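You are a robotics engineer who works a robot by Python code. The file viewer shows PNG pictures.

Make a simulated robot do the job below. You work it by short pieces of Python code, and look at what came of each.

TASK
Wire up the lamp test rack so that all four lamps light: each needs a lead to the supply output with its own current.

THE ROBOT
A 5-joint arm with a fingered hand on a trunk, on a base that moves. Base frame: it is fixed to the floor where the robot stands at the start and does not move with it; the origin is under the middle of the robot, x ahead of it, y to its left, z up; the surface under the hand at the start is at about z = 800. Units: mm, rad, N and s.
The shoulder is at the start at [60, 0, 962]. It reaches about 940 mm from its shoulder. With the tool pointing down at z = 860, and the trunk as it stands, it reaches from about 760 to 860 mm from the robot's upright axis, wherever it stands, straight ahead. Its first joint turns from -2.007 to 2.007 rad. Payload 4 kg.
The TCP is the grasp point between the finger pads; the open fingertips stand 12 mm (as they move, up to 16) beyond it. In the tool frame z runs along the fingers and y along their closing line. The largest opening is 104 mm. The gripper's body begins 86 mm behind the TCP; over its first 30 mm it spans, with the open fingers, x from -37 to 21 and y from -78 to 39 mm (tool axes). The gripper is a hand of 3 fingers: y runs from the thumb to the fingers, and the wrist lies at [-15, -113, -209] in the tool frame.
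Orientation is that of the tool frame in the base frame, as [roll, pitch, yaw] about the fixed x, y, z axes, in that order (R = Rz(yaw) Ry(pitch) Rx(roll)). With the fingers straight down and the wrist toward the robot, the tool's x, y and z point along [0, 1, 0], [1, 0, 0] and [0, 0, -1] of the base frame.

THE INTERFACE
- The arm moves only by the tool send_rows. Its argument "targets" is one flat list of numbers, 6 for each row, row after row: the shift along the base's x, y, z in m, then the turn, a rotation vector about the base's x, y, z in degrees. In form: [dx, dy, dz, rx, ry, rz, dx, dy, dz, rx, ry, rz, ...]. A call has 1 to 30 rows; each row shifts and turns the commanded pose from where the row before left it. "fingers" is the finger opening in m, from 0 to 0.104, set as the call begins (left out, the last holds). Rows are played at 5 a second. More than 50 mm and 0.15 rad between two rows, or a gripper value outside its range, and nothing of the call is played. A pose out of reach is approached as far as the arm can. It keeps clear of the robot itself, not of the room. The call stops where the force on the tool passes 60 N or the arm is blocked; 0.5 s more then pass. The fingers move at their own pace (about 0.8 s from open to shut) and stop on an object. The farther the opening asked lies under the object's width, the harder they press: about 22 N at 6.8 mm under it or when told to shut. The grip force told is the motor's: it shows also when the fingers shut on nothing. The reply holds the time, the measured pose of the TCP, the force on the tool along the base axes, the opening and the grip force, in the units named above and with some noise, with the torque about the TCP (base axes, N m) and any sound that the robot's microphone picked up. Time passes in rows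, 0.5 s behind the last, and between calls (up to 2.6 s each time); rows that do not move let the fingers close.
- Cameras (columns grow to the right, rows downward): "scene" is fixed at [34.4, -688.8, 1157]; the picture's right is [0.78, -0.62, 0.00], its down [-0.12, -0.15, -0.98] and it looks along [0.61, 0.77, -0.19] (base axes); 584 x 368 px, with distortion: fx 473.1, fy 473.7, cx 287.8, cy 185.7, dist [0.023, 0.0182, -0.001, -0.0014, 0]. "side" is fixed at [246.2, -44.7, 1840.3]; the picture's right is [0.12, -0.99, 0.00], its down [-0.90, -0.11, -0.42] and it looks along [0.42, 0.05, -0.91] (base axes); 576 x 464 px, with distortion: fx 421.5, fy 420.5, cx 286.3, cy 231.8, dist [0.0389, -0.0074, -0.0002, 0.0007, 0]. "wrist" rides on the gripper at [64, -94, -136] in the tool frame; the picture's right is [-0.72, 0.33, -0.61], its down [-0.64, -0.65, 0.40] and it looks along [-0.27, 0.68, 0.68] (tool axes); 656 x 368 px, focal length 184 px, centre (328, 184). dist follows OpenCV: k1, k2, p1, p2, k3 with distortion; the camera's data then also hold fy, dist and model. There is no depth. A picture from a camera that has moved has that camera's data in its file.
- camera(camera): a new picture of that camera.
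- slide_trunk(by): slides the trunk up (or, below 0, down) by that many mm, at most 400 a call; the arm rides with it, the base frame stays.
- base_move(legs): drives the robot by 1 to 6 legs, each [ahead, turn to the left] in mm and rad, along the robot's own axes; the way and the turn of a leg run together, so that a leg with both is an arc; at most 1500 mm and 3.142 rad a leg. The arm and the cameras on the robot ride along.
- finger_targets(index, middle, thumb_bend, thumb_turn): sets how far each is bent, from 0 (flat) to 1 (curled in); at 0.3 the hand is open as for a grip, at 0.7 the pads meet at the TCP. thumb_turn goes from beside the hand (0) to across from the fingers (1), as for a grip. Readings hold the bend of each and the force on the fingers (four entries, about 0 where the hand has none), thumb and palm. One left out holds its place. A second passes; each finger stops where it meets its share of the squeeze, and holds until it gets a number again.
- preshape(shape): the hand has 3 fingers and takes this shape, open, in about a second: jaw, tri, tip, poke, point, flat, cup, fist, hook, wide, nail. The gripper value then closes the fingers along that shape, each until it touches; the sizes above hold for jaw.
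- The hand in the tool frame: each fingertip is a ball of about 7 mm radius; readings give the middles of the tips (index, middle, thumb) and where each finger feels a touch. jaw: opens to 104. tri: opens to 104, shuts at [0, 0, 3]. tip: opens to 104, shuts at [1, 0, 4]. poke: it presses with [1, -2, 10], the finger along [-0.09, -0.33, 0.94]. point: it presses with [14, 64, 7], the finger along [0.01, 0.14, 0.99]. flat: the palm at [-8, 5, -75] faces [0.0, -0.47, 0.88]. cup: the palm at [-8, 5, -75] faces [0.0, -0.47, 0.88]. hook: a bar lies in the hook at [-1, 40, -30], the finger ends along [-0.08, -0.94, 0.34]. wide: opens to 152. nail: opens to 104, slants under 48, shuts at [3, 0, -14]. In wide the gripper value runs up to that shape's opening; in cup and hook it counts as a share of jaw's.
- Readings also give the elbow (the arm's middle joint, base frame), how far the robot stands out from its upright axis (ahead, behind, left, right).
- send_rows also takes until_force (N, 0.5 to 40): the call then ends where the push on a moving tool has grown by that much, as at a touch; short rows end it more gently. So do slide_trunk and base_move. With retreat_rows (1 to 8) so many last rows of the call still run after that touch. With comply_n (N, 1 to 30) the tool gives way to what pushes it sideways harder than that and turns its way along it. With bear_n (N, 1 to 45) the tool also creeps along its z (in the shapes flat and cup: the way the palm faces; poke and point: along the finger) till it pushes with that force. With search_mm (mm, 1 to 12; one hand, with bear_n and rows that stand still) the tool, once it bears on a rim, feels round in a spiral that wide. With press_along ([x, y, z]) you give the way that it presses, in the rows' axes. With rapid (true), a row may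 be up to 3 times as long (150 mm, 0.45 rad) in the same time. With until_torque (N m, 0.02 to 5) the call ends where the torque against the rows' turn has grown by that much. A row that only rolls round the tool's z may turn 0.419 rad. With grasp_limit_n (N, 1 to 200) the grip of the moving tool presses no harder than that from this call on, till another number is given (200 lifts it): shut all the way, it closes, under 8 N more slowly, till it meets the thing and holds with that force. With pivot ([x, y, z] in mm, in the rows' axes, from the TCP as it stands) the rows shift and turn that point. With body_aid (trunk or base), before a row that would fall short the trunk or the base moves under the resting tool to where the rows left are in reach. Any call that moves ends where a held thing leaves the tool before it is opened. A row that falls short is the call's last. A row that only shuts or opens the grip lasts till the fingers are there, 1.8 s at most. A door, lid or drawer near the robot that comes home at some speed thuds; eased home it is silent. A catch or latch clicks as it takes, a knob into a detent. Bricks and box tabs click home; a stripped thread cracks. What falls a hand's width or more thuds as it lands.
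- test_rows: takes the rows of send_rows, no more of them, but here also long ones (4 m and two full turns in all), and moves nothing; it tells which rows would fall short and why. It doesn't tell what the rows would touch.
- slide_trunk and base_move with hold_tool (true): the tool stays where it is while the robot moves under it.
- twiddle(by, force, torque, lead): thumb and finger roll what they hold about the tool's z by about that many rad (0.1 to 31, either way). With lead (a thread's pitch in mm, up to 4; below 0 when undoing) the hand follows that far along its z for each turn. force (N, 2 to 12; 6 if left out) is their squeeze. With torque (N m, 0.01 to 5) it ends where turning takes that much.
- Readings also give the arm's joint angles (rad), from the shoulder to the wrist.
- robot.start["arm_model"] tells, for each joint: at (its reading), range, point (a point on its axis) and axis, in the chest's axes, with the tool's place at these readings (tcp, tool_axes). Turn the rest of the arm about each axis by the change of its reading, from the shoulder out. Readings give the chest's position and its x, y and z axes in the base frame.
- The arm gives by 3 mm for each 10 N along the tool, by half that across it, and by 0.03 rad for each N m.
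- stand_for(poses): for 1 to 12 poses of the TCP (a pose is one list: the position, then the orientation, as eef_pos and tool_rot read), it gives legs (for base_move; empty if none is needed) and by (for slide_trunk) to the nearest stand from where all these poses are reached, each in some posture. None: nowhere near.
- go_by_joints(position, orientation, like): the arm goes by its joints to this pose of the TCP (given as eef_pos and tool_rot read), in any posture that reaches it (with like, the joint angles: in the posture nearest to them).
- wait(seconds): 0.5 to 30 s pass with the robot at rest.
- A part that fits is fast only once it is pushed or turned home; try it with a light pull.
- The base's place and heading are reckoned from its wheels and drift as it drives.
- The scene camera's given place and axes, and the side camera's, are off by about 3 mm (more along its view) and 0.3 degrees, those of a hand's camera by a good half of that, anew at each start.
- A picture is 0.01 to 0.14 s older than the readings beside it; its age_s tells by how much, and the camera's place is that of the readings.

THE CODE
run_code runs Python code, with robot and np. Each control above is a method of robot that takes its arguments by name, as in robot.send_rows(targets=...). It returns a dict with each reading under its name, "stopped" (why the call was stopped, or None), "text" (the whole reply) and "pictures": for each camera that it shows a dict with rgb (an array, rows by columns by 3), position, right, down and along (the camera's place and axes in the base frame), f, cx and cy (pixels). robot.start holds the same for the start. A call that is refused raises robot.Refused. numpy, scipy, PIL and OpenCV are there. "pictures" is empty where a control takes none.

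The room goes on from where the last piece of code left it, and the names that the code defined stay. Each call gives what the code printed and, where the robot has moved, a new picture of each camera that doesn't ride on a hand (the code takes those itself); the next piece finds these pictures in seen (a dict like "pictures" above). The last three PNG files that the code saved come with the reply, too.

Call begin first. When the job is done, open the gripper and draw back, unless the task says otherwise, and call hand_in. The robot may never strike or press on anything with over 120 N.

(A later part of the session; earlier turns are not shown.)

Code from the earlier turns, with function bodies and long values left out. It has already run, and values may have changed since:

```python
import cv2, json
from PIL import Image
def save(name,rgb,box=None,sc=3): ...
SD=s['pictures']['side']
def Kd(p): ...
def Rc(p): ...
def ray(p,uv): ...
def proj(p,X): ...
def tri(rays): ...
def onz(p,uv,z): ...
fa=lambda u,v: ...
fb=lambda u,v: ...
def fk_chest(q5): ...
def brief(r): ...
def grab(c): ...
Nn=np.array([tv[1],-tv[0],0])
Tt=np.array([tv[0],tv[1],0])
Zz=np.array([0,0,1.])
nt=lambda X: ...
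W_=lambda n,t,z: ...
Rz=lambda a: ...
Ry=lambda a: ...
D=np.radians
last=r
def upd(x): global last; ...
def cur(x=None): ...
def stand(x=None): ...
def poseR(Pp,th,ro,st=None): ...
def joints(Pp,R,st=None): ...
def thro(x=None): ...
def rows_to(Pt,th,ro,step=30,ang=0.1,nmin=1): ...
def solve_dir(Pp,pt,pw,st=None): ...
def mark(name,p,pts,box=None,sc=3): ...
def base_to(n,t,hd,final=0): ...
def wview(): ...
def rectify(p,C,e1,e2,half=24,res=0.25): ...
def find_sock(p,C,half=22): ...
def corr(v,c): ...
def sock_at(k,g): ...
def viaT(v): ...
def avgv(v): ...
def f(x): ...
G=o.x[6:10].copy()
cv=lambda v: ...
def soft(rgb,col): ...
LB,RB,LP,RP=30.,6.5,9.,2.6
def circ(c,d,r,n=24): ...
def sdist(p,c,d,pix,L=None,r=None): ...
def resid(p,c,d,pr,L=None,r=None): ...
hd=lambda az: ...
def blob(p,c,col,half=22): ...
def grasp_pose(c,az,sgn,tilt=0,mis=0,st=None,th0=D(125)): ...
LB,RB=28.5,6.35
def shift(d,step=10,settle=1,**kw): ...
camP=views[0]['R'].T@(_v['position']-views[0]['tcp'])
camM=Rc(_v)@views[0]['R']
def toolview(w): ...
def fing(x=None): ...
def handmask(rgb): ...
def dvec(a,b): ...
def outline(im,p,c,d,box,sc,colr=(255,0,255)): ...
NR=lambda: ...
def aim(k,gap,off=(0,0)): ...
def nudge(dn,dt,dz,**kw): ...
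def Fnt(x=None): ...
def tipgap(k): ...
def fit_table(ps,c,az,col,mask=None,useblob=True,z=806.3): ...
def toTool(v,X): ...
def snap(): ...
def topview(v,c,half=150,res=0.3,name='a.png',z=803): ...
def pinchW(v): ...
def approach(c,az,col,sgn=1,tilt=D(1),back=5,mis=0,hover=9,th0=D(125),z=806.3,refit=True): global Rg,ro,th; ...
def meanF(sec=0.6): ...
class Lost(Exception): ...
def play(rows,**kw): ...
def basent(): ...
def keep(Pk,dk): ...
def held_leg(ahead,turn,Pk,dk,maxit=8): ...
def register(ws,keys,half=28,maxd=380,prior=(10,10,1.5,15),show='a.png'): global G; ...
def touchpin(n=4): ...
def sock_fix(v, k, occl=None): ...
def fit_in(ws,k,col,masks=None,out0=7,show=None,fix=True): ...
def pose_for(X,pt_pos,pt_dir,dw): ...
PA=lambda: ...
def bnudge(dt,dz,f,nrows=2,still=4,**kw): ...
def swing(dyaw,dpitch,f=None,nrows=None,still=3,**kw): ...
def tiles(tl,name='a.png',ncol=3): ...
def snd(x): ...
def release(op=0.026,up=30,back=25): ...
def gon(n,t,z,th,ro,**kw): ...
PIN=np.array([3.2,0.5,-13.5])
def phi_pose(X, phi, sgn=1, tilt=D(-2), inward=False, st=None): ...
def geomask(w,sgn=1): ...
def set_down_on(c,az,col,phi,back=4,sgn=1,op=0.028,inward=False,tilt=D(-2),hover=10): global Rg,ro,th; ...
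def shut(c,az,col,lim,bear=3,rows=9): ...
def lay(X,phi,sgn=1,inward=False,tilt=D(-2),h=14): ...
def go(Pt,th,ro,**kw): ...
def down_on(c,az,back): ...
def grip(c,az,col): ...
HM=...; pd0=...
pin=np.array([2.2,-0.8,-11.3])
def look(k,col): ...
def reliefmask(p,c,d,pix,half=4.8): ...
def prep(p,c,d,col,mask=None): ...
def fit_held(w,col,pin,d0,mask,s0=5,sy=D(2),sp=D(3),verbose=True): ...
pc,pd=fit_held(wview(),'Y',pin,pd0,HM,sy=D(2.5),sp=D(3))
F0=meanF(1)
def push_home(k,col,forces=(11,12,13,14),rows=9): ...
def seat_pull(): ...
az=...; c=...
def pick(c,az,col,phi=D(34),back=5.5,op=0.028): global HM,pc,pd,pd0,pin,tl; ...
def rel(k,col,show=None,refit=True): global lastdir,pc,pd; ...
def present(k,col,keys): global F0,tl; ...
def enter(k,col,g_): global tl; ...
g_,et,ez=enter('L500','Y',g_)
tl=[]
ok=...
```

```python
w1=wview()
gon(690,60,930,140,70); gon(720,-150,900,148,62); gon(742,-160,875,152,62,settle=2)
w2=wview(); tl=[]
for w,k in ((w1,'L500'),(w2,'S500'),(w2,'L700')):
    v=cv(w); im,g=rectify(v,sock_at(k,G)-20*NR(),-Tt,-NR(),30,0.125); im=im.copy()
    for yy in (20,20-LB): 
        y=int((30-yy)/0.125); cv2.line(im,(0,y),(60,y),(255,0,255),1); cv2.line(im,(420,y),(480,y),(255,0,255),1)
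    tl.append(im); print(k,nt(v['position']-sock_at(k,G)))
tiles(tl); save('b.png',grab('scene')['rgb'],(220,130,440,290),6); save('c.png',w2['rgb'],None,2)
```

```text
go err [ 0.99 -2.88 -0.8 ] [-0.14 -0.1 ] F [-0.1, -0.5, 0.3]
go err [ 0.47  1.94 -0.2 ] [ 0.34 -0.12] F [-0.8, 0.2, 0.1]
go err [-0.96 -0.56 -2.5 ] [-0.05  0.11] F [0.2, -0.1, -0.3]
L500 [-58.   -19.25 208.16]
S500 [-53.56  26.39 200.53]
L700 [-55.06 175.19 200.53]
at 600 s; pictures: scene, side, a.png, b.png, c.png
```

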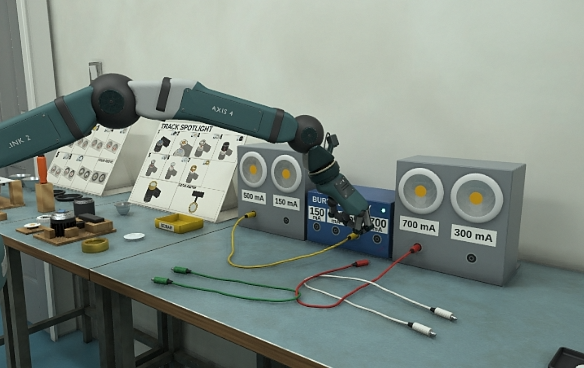

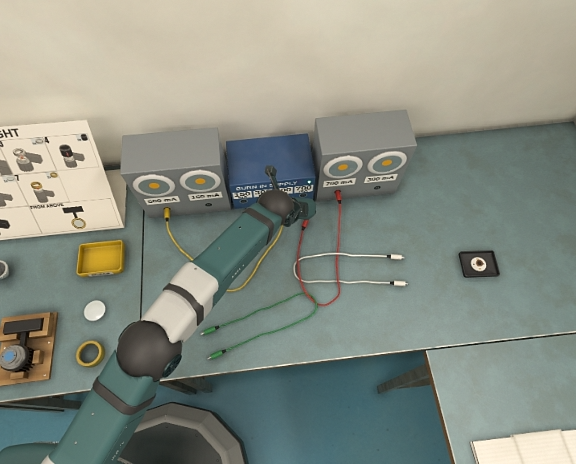

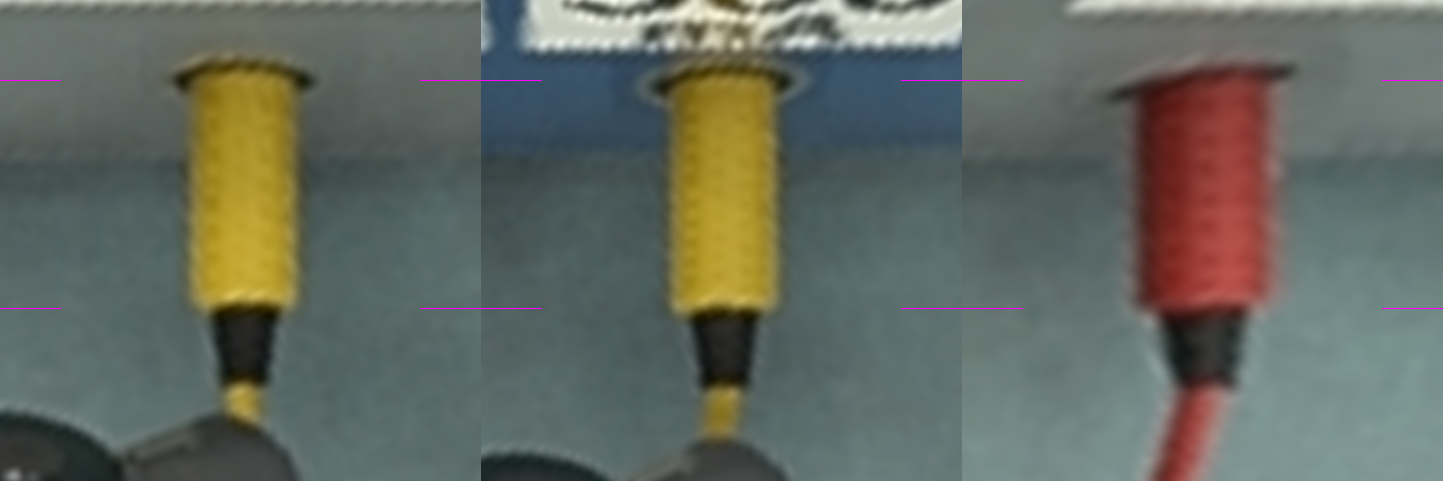

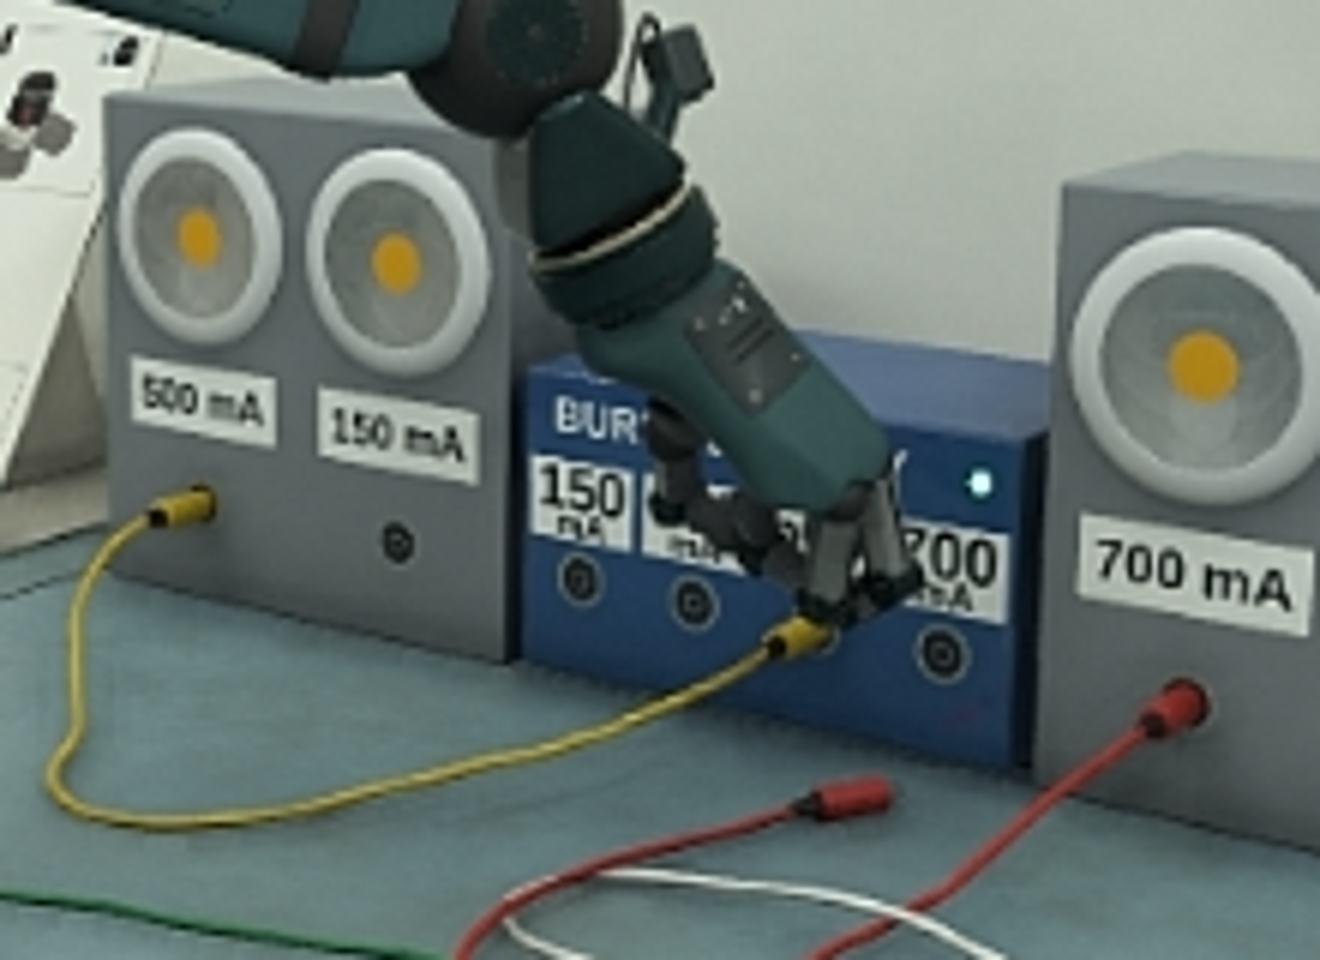

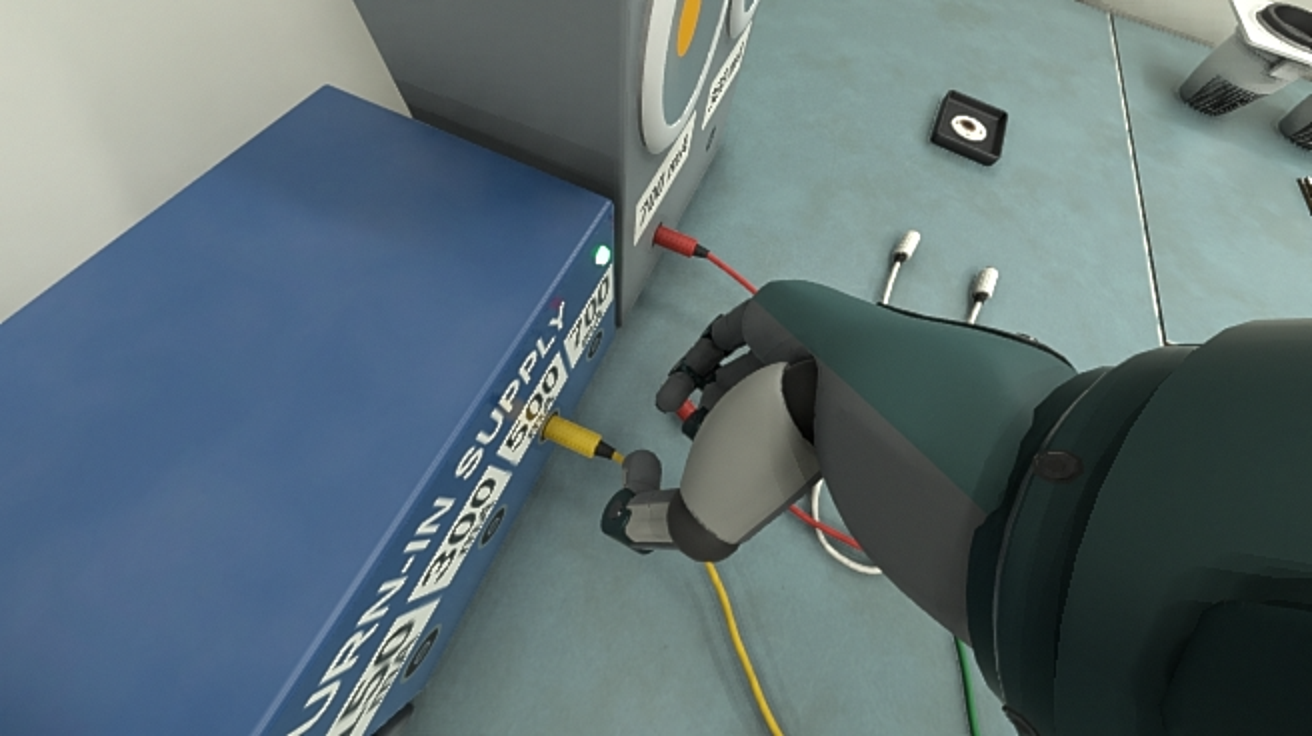

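```python
gon(690,-200,900,140,58); gon(655,-275,885,132,50,settle=2)
w=wview(); v=cv(w); topview(v,(700,-210),100,0.3,name='c.png'); c,az=fit_table([v],W_(725,-210,806),D(-30),'R')
for ph in (30,33,36): print(np.degrees(phi_pose(c,D(ph))[4]))
```

```text
go err [-1.41  0.85  2.2 ] [-0.14  0.1 ] F [0.9, -0.3, -0.1]
go err [ 0.34 -1.35 -0.8 ] [ 0.01 -0.1 ] F [0.7, 0.5, -0.1]
R n,t,z [ 726.75 -207.83  806.3 ] az -26.2 rms 0.069
14.581360967174783
12.260612739960292
10.131321371276574
at 604 s; pictures: scene, side, c.png
```

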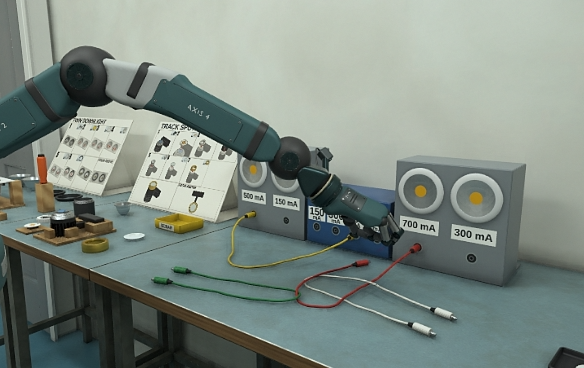

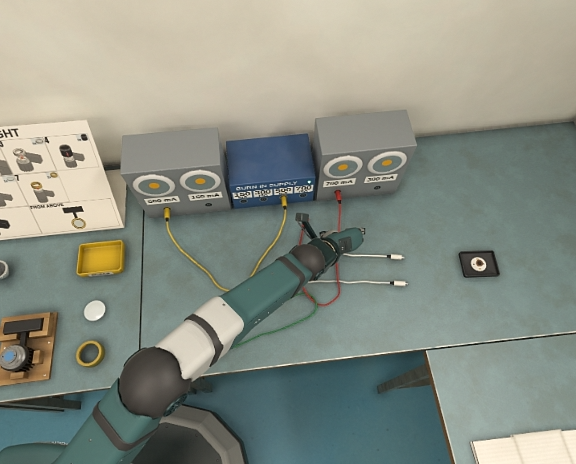

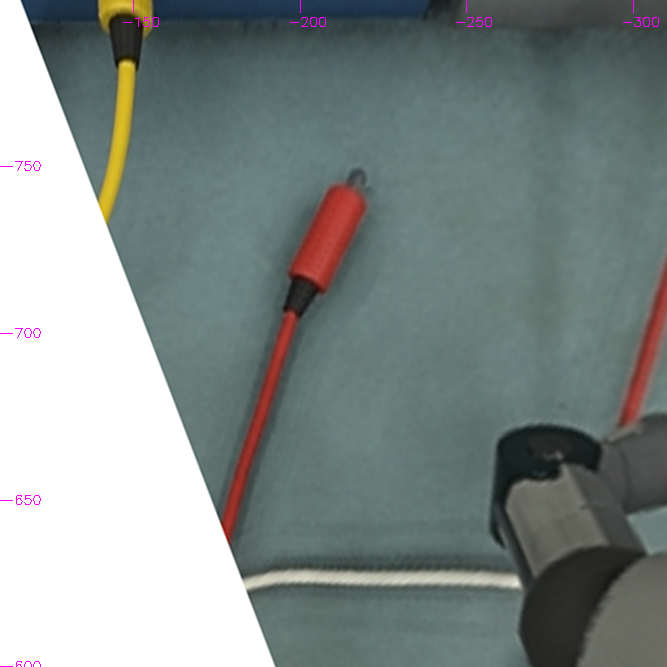

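```python
pick(c,az,'R',phi=D(34),back=3,op=0.034)
```

```text
hand heading 11.5 plug -26.2 (array([0.43, 1.02, 1.21, 0.04, 0.82]), np.float64(613.2250885636458))
go err [-0.97  0.74  0.69] [-0.13  0.22] F [0.6, -0.5, 0.1]
go err [ 1.33  0.44 -0.51] [-0.01 -0.18] F [-0.3, -0.3, 0.8]
R n,t,z [ 725.64 -207.28  806.3 ] az -25.7 rms 0.049
centre by [-2.51  0.09 -9.72]
STOP stopped in row 9: the force on the tool changed by as much as was asked; the commanded pos
open 34.3 grip 0.1 ff [0.0, 0.0, 0.0, 0.1, 0.8, 0.1] tips [[1.5, 23.8, -14.0], [-9.1, -4.0, -46.6], [2.0, -25.5, -15.5]] touch [None, None, [-1.0, -26.4, -7.9]] F [1.6, -0.1, 1.0] Tq [0.03, 0.02, 0.01]
pinch z 808.9
open 6.1 grip 7.7 ff [9.6, 0.0, 0.0, 0.0, 10.7, 0.0] tips [[3.3, 6.4, -12.8], [-8.6, -1.4, -57.7], [3.6, -16.8, -15.1]] touch [[4.9, 1.0, -10.7], None, [3.3, -11.3, -12.4]] F [-0.6, 0.4, 2.6] Tq [0.0, 0.0, -0.03]
R n,t,z [ 732.55 -201.7   806.3 ] az 11.3 rms 0.057
  in tool [12.42 -2.14 -5.31] phi,yaw [33.75  0.3 ]
open 2.8 grip 22.0 ff [24.5, 0.1, 0.0, 0.0, 25.3, 0.0] tips [[3.8, 6.7, -12.5], [-9.3, -2.8, -58.7], [3.3, -14.6, -15.2]] touch [[5.3, 2.4, -8.5], None, [4.2, -9.4, -11.0]] F [0.1, 0.8, 2.3] Tq [-0.01, 0.02, 0.03]
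R n,t,z [ 733.11 -203.62  806.3 ] az 12.4 rms 0.058
  in tool [12.2  -0.87 -4.11] phi,yaw [33.71 -0.86]
open 5.9 grip 10.5 ff [11.8, 0.0, 0.0, 0.0, 11.8, 0.0] tips [[3.2, 5.8, -13.7], [-9.3, -2.8, -58.7], [1.6, -15.3, -14.3]] touch [[3.7, 1.8, -10.6], None, [3.1, -11.1, -12.3]] F [1.1, -0.4, 0.2] Tq [0.02, 0.0, -0.02]
pin by table [  1.62  -0.68 -11.17] by touch [  3.28  -2.8  -11.28]
held c [11.59 -2.01 -4.94] phi,yaw [33.65 -0.22] tip [30.94 -2.1   7.95] ahead of pinch 11.1 dil 0.08 rms 0.061
at 618 s; pictures: scene, side, b.png
```

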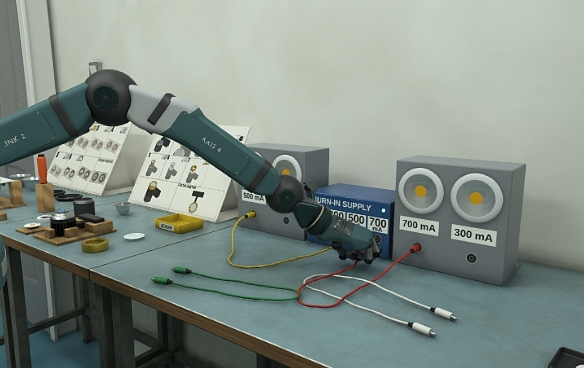

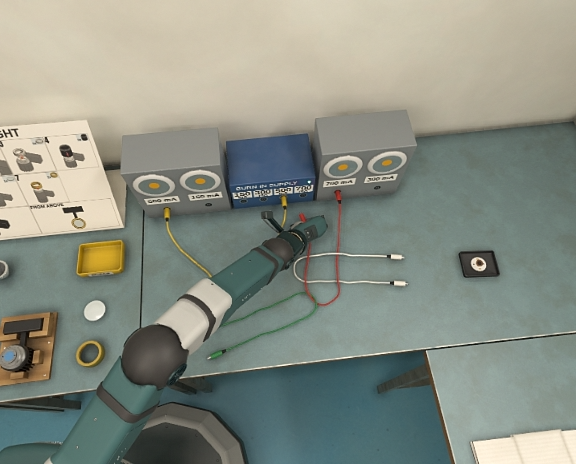

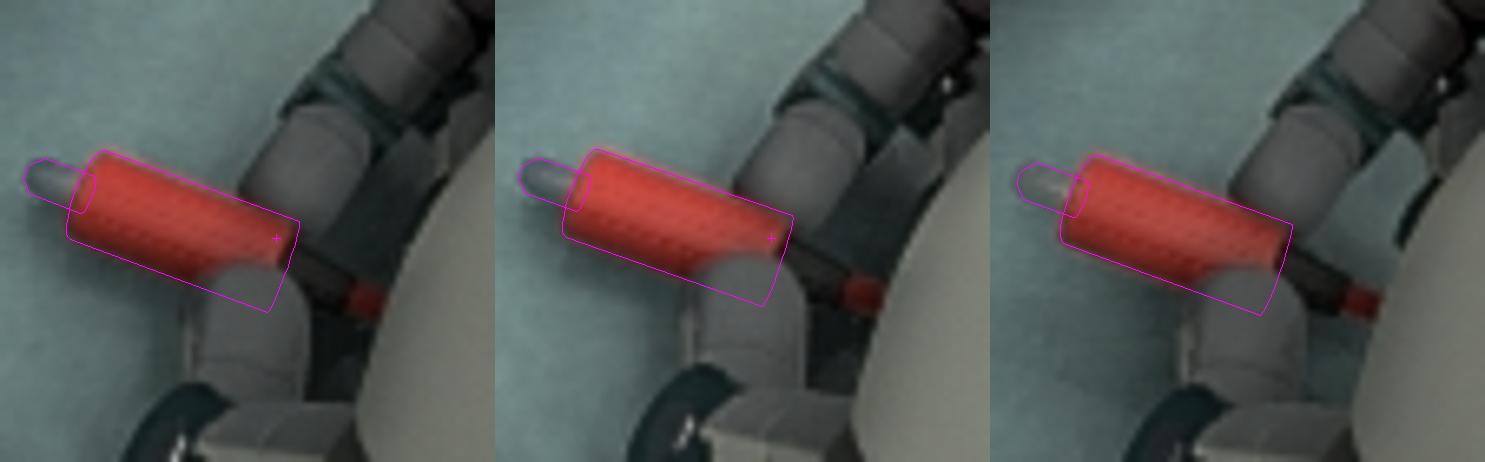

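```python
shift([0,0,22]-10*Nn,step=8)
g_=present('S700','R',['S300','S700','L300']); Image.open('a.png').save('b.png'); print(touchpin(2),pin)
g_,et,ez=enter('S700','R',g_); print(touchpin(2),pin)
```

```text
reach 681 tilt 16 cam gap 42
go err [1.96 0.75 2.24] [-0.12 -0.01] F [-1.0, -0.3, -0.1]
open 6.0 grip 10.1 ff [11.0, 0.1, 0.0, 0.0, 11.2, 0.1] tips [[3.7, 5.1, -13.9], [-9.3, -2.8, -58.7], [1.6, -15.3, -14.3]] touch [[3.4, 1.4, -11.1], None, [3.6, -11.1, -11.9]] F [-1.0, -0.3, -0.1] Tq [0.0, -0.02, 0.01]
G [-5.24  3.51  4.13  9.77] n 3 res [ 0.  -0.  -0.   0.1 -0.  -0. ]
gap 38.6  sock-tip t -1.3 z -4.6 | fix [-0.2 -0.4 -0. ] | yaw -0.1 pitch 0.5 | tip tool [31.2 -2.1  7.8] | cam gap 91
go err [-0.37  1.17  0.37] [0.15 0.01] F [1.4, -0.1, -0.1]
gap 13.2  sock-tip t -5.5 z -0.1 | fix [ 0.  -1.1  0.3] | yaw 7.6 pitch 1.1 | tip tool [32.1 -6.8  9.2] | cam gap 65
gap 4.9  sock-tip t 12.0 z -3.8 | fix [-0.   0.2 -0.1] | yaw -9.8 pitch 6.7 | tip tool [35.6  2.9  3.7] | cam gap 56
gap 5.9  sock-tip t -2.0 z -1.5 | fix [0.5 0.3 0.2] | yaw -9.2 pitch 6.3 | tip tool [35.3  2.6  4. ] | cam gap 58
gap 5.9  sock-tip t -1.4 z 2.9 | fix [-0.4  0.3 -0.3] | yaw -7.2 pitch 5.6 | tip tool [34.5  1.4  4.6] | cam gap 58
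[ 2.97 -2.75 -9.35] [  2.45  -1.74 -11.23]
STOP stopped in row 13: the force on the tool changed by as much as was asked; the commanded po
open 1.9 grip 18.4 ff [21.5, 0.0, 0.1, 0.0, 19.5, 0.0] tips [[3.8, 5.6, -12.8], [-9.3, -2.8, -58.7], [2.5, -15.0, -13.6]] touch [[2.7, 1.6, -9.4], None, [1.3, -10.1, -7.6]] F [-2.2, -0.7, -0.2] Tq [0.02, -0.02, -0.02]
[-2.4  0.7 -0.5]
gap 0.5  sock-tip t -4.8 z 3.2 | fix [-0.2  0.3 -0.2] | yaw -2.5 pitch 5.0 | tip tool [32.1 -1.5  5. ] | cam gap 51
STOP stopped in row 6: the held thing left the tool; the commanded pose is now the measured one
Traceback (most recent call last):
  File "code76", line 4, in <module>
    g_,et,ez=enter('S700','R',g_); print(touchpin(2),pin)
             ~~~~~^^^^^^^^^^^^^^^
  File "code71", line 7, in enter
    x=play([[0]*6]*6,bear_n=5,press_along=PA()); fing(); print(x.get('mean force'),meanF()-F0); return look(k,col)
  File "code32", line 8, in play
    if 'left the tool' in x['stopped'] or not any(k in kw for k in ('until_force','bear_n','search_mm')): raise Lost(x['stopped'])
                                                                                                          ^^^^^^^^^^^^^^^^^^^^^^^^
Lost: stopped in row 6: the held thing left the tool; the commanded pose is now the measured one
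at 633 s; pictures: scene, side, b.png, a.png
```

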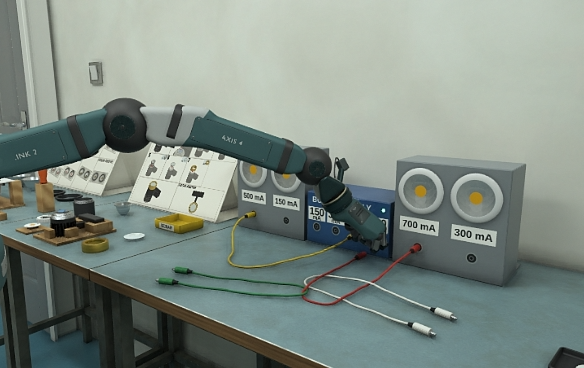

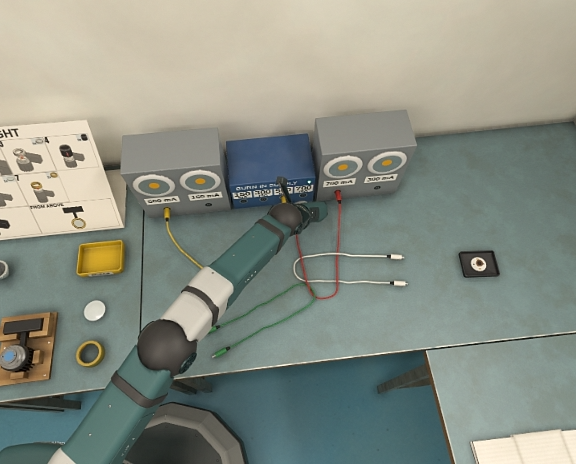

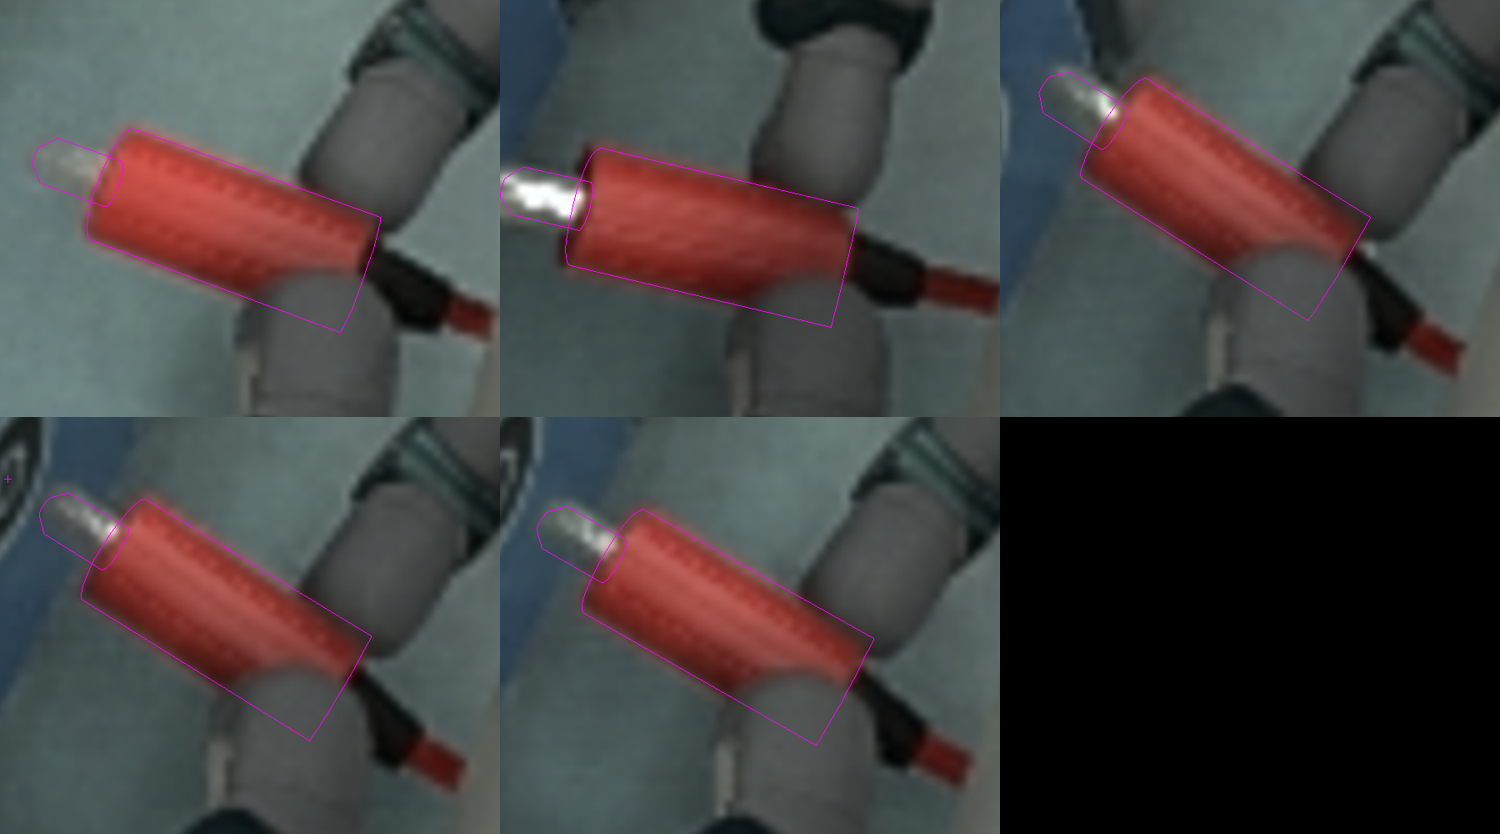

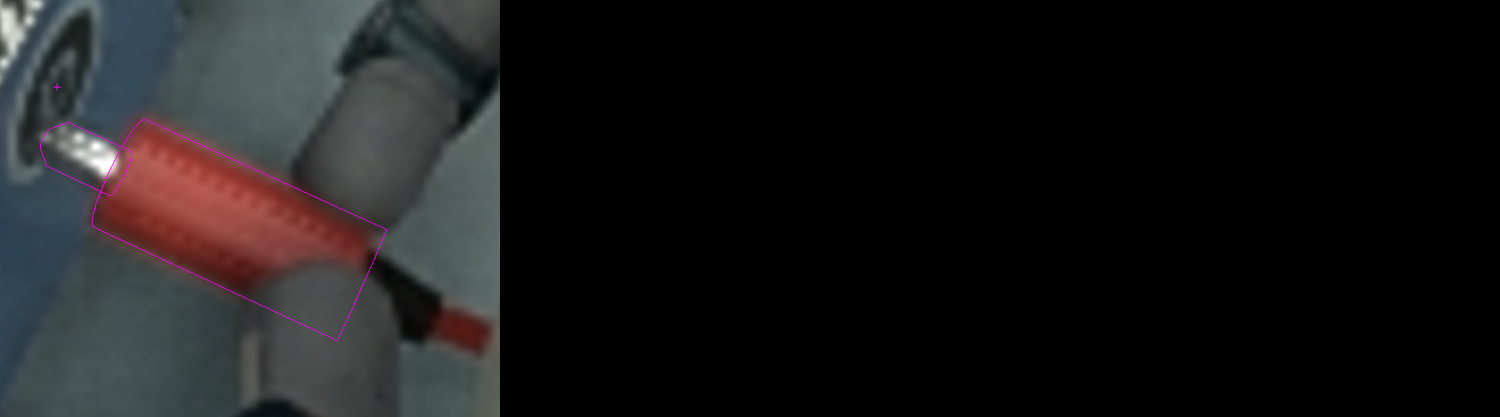

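```python
nudge(-30,0,30,step=10); play([[0]*6]*3,fingers=0.028,grasp_limit_n=200)
gon(690,-230,895,140,58); gon(665,-275,885,132,50,settle=2)
w=wview(); v=cv(w); topview(v,(690,-210),110,0.3,name='c.png'); c,az=fit_table([v],W_(745,-200,806),D(0),'R')
save('b.png',grab('scene')['rgb'],(150,200,470,350),4.5); save('a.png',grab('side')['rgb'],(150,170,420,370),5)
```

```text
go err [-0.41 -0.67 -1.  ] [0.09 0.1 ] F [-1.0, -0.4, 0.1]
go err [1.12 0.82 0.5 ] [0.3  0.31] F [0.7, 0.3, 0.6]
R n,t,z [ 769.52 -181.67  806.3 ] az -3.3 rms 0.061
at 639 s; pictures: scene, side, c.png, b.png, a.png
```

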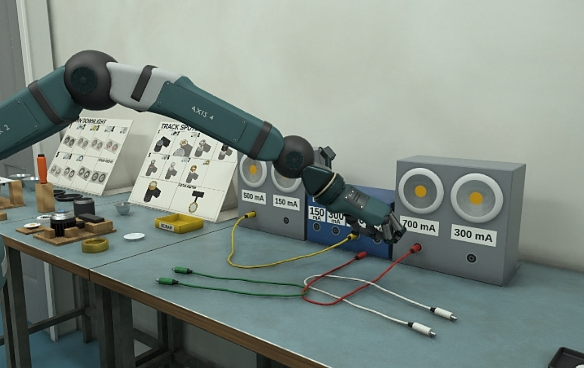

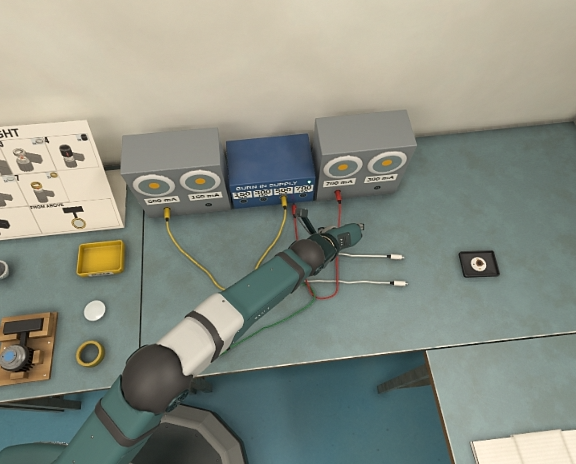

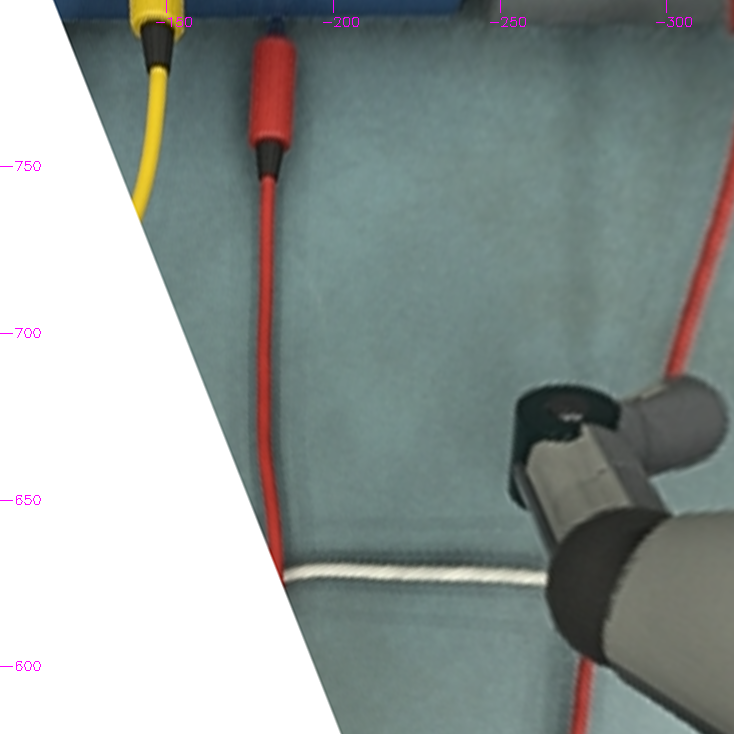

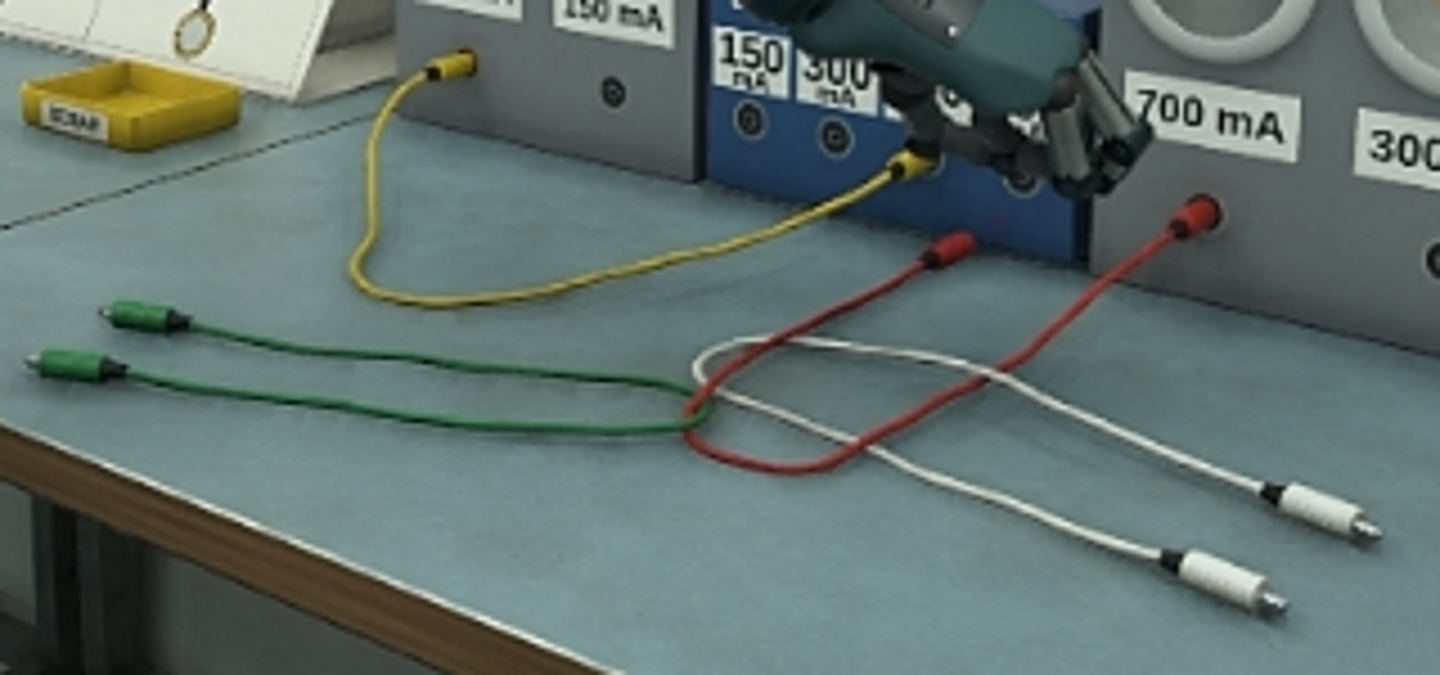

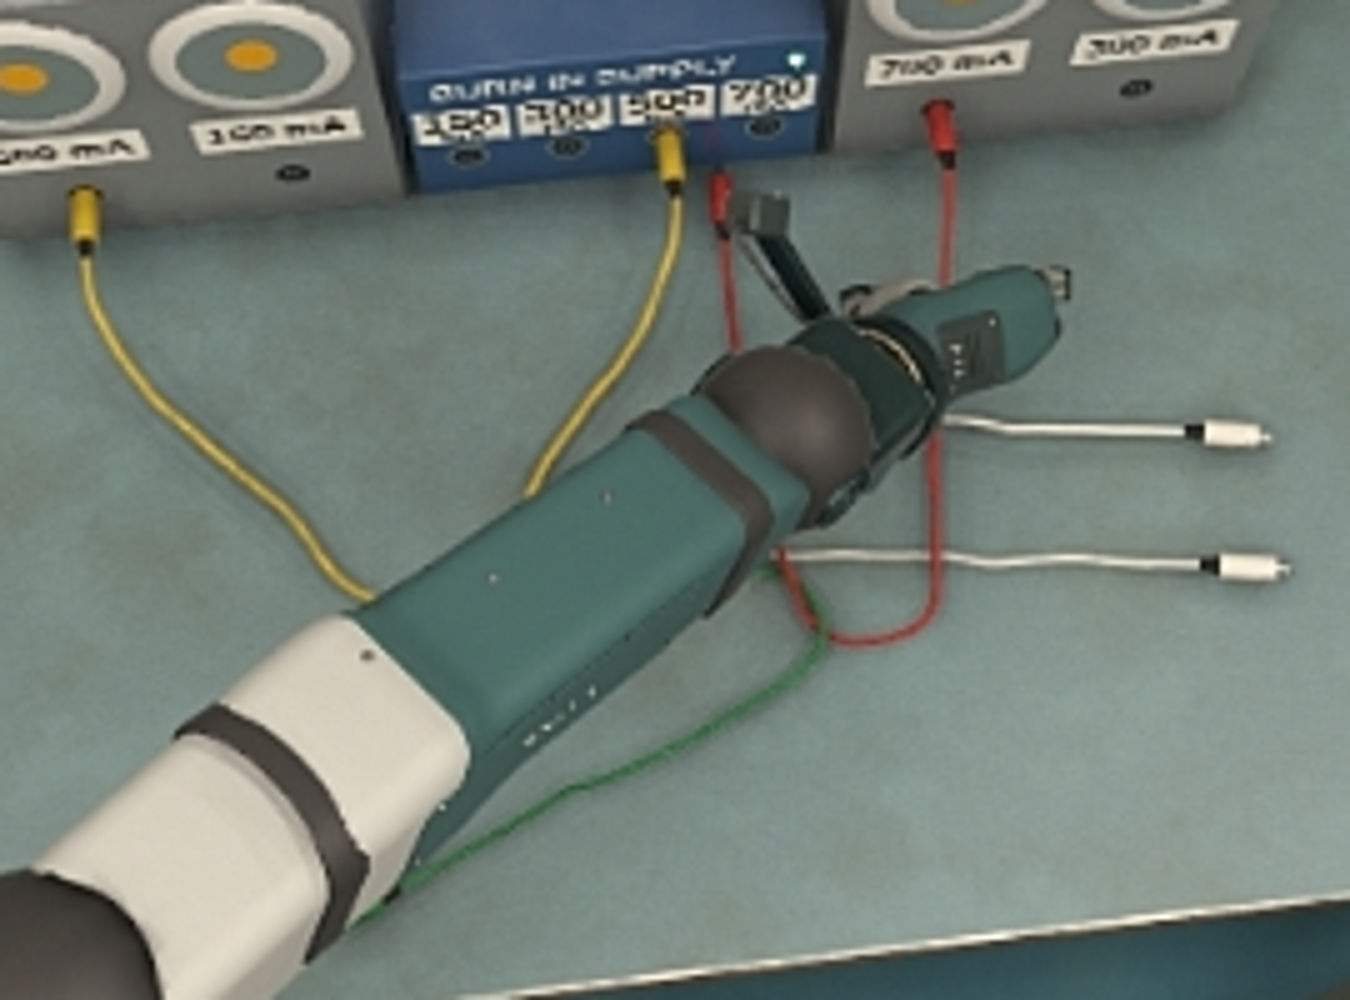

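```python
sc_=grab('scene'); sd_=grab('side'); w=wview()
save('a.png',sc_['rgb'],sc=2); save('b.png',sd_['rgb'],sc=2); save('c.png',w['rgb'],sc=2)
print(last['text']); print(nt(c),np.degrees(az),basent(),G)
```

```text
time_s: 638.6
eef_pos: [711.9, -111.6, 885.5]
tool_rot: [-3.11, -0.605, 0.257]
contact_force: [0.7, 0.3, 0.6]
mean force: [0.01, -0.2, 0.08]
torque: [0.01, 0.0, 0.02]
opening: 28.0
finger_force: 0.1
shape: nail
bend: [0.71, 0.93, 0.5, 1.0]
finger forces: [0.0, 0.1, 0.0, 0.1, 0.0, 0.0]
fingertips: [[2.0, 20.4, -13.6], [-8.6, -4.2, -48.1], [2.4, -22.4, -15.2]]
joint angles: [0.548, 0.887, 0.0, 1.157, 0.0, 0.265, 0.878]
elbow: [286.4, 152.8, 1177.3]
joints allow a turn about the tool's z of: [0.0, 0.0]
trunk travel left (down, up): [-507.0, 483.0]
robot x, y, heading: [-3.4, 328.6, -0.083]
stands out: [766.0, 286.0, 326.0, 446.0]
chest position: [-3.5, 329.8, 993.8]
chest axes: [[0.9963, -0.0856, -0.0001], [0.0856, 0.9963, 0.0001], [0.0001, -0.0002, 1.0]]
[ 769.52 -181.67  806.3 ] -3.3233173670672573 [ 73.29 320.34 -18.24] [-5.24  3.51  4.13  9.77]
at 639 s; pictures: a.png, b.png, c.png
```

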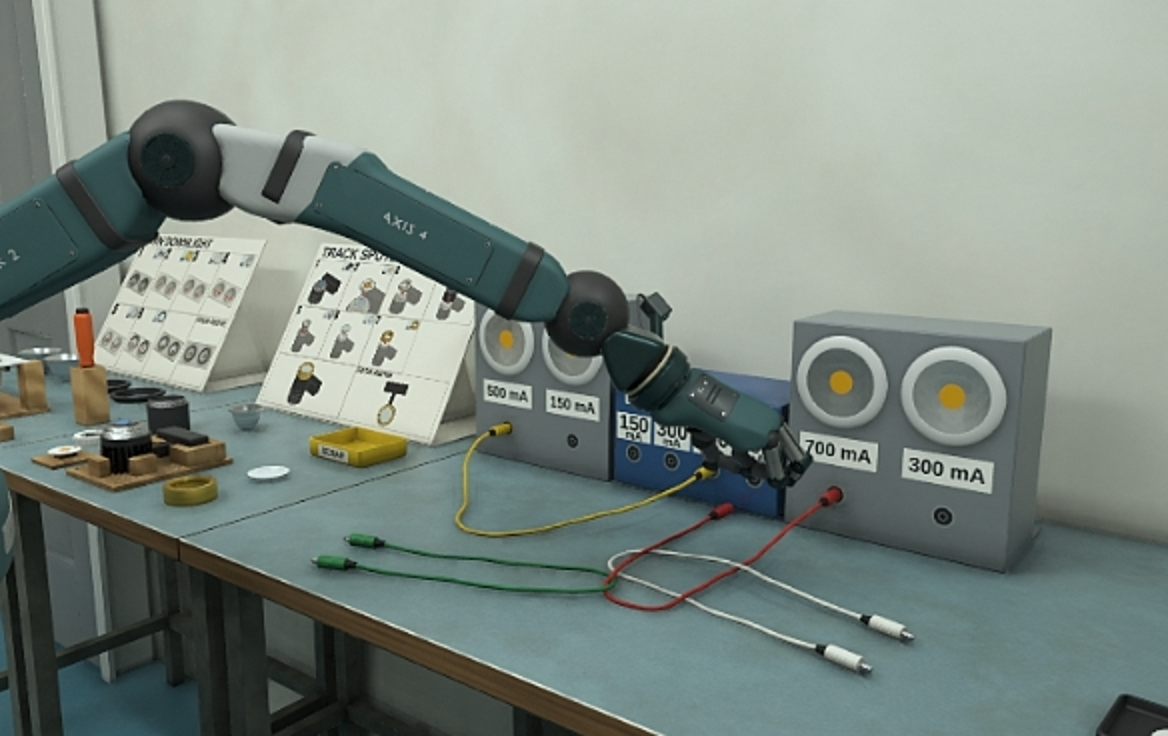

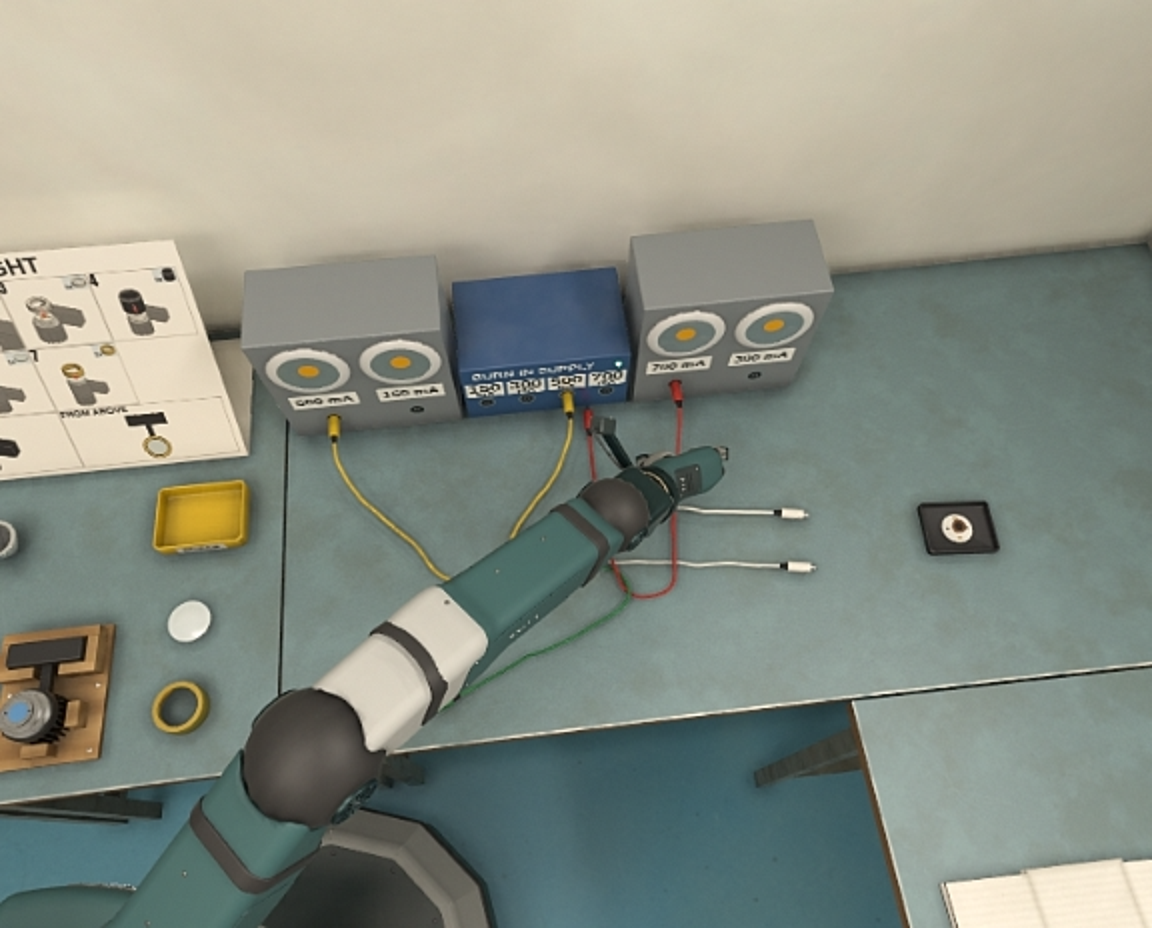

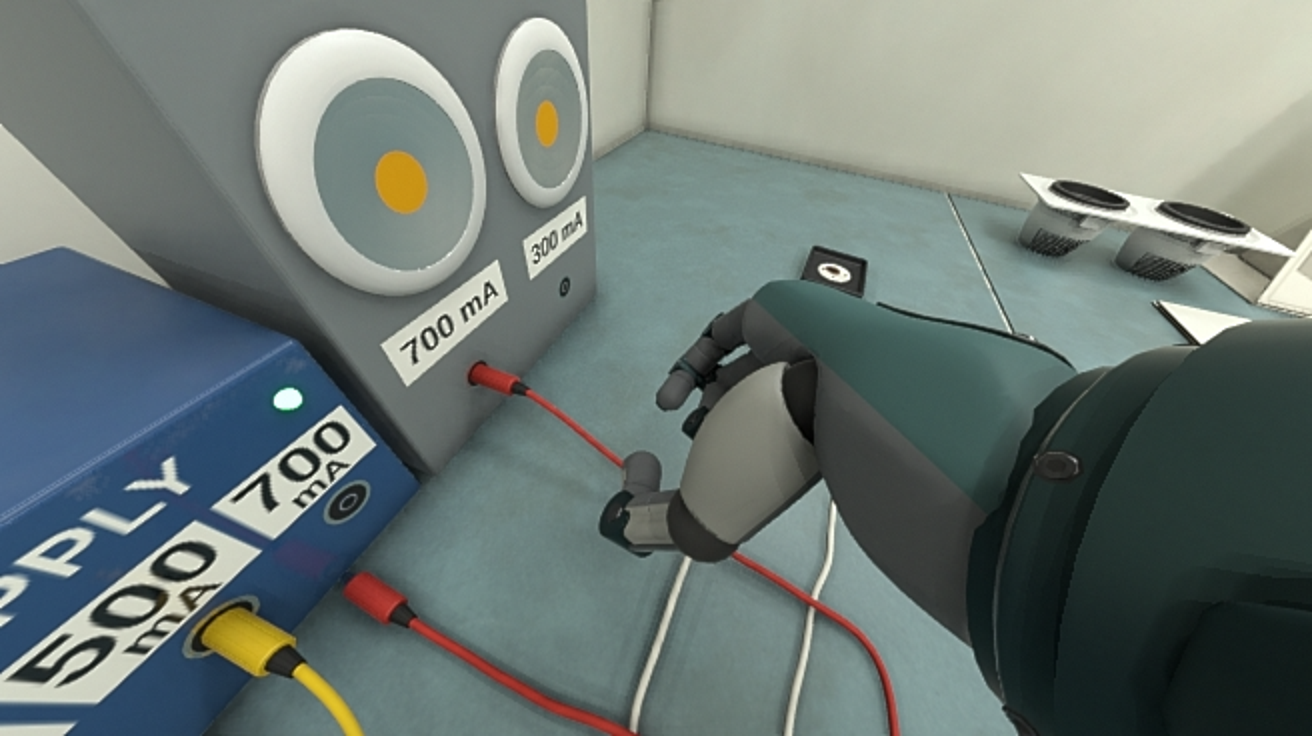

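```python
v=cv(w); topview(v,(700,-200),110,0.25,'a.png')
topview(SD if False else sd_,(620,-180),200,0.45,'b.png')
for bk in (20,30,45):
    Pg,th,ro,Rg,azh=phi_pose(c-bk*hd(az),D(34)); print(bk,np.degrees([th,ro,azh]),joints(Pg,Rg)[1]); print(np.array([nt(Rg[:,i]) for i in range(3)]).round(2))
# yellow cable in 3D
save('c.png',sc_['rgb'],(280,200,420,300),8)
```

```text
20 [129.85  46.7   14.13] 616.4471800935819
[[ 0.8   0.22  0.56]
 [ 0.24 -0.97  0.03]
 [ 0.55  0.11 -0.83]]
30 [129.85  46.7   13.69] 608.2509578498589
[[ 0.8   0.22  0.56]
 [ 0.24 -0.97  0.03]
 [ 0.55  0.1  -0.83]]
45 [129.85  46.7   13.01] 596.0371753624833
[[ 0.8   0.21  0.56]
 [ 0.22 -0.97  0.03]
 [ 0.55  0.1  -0.83]]
at 639 s; pictures: a.png, b.png, c.png
```

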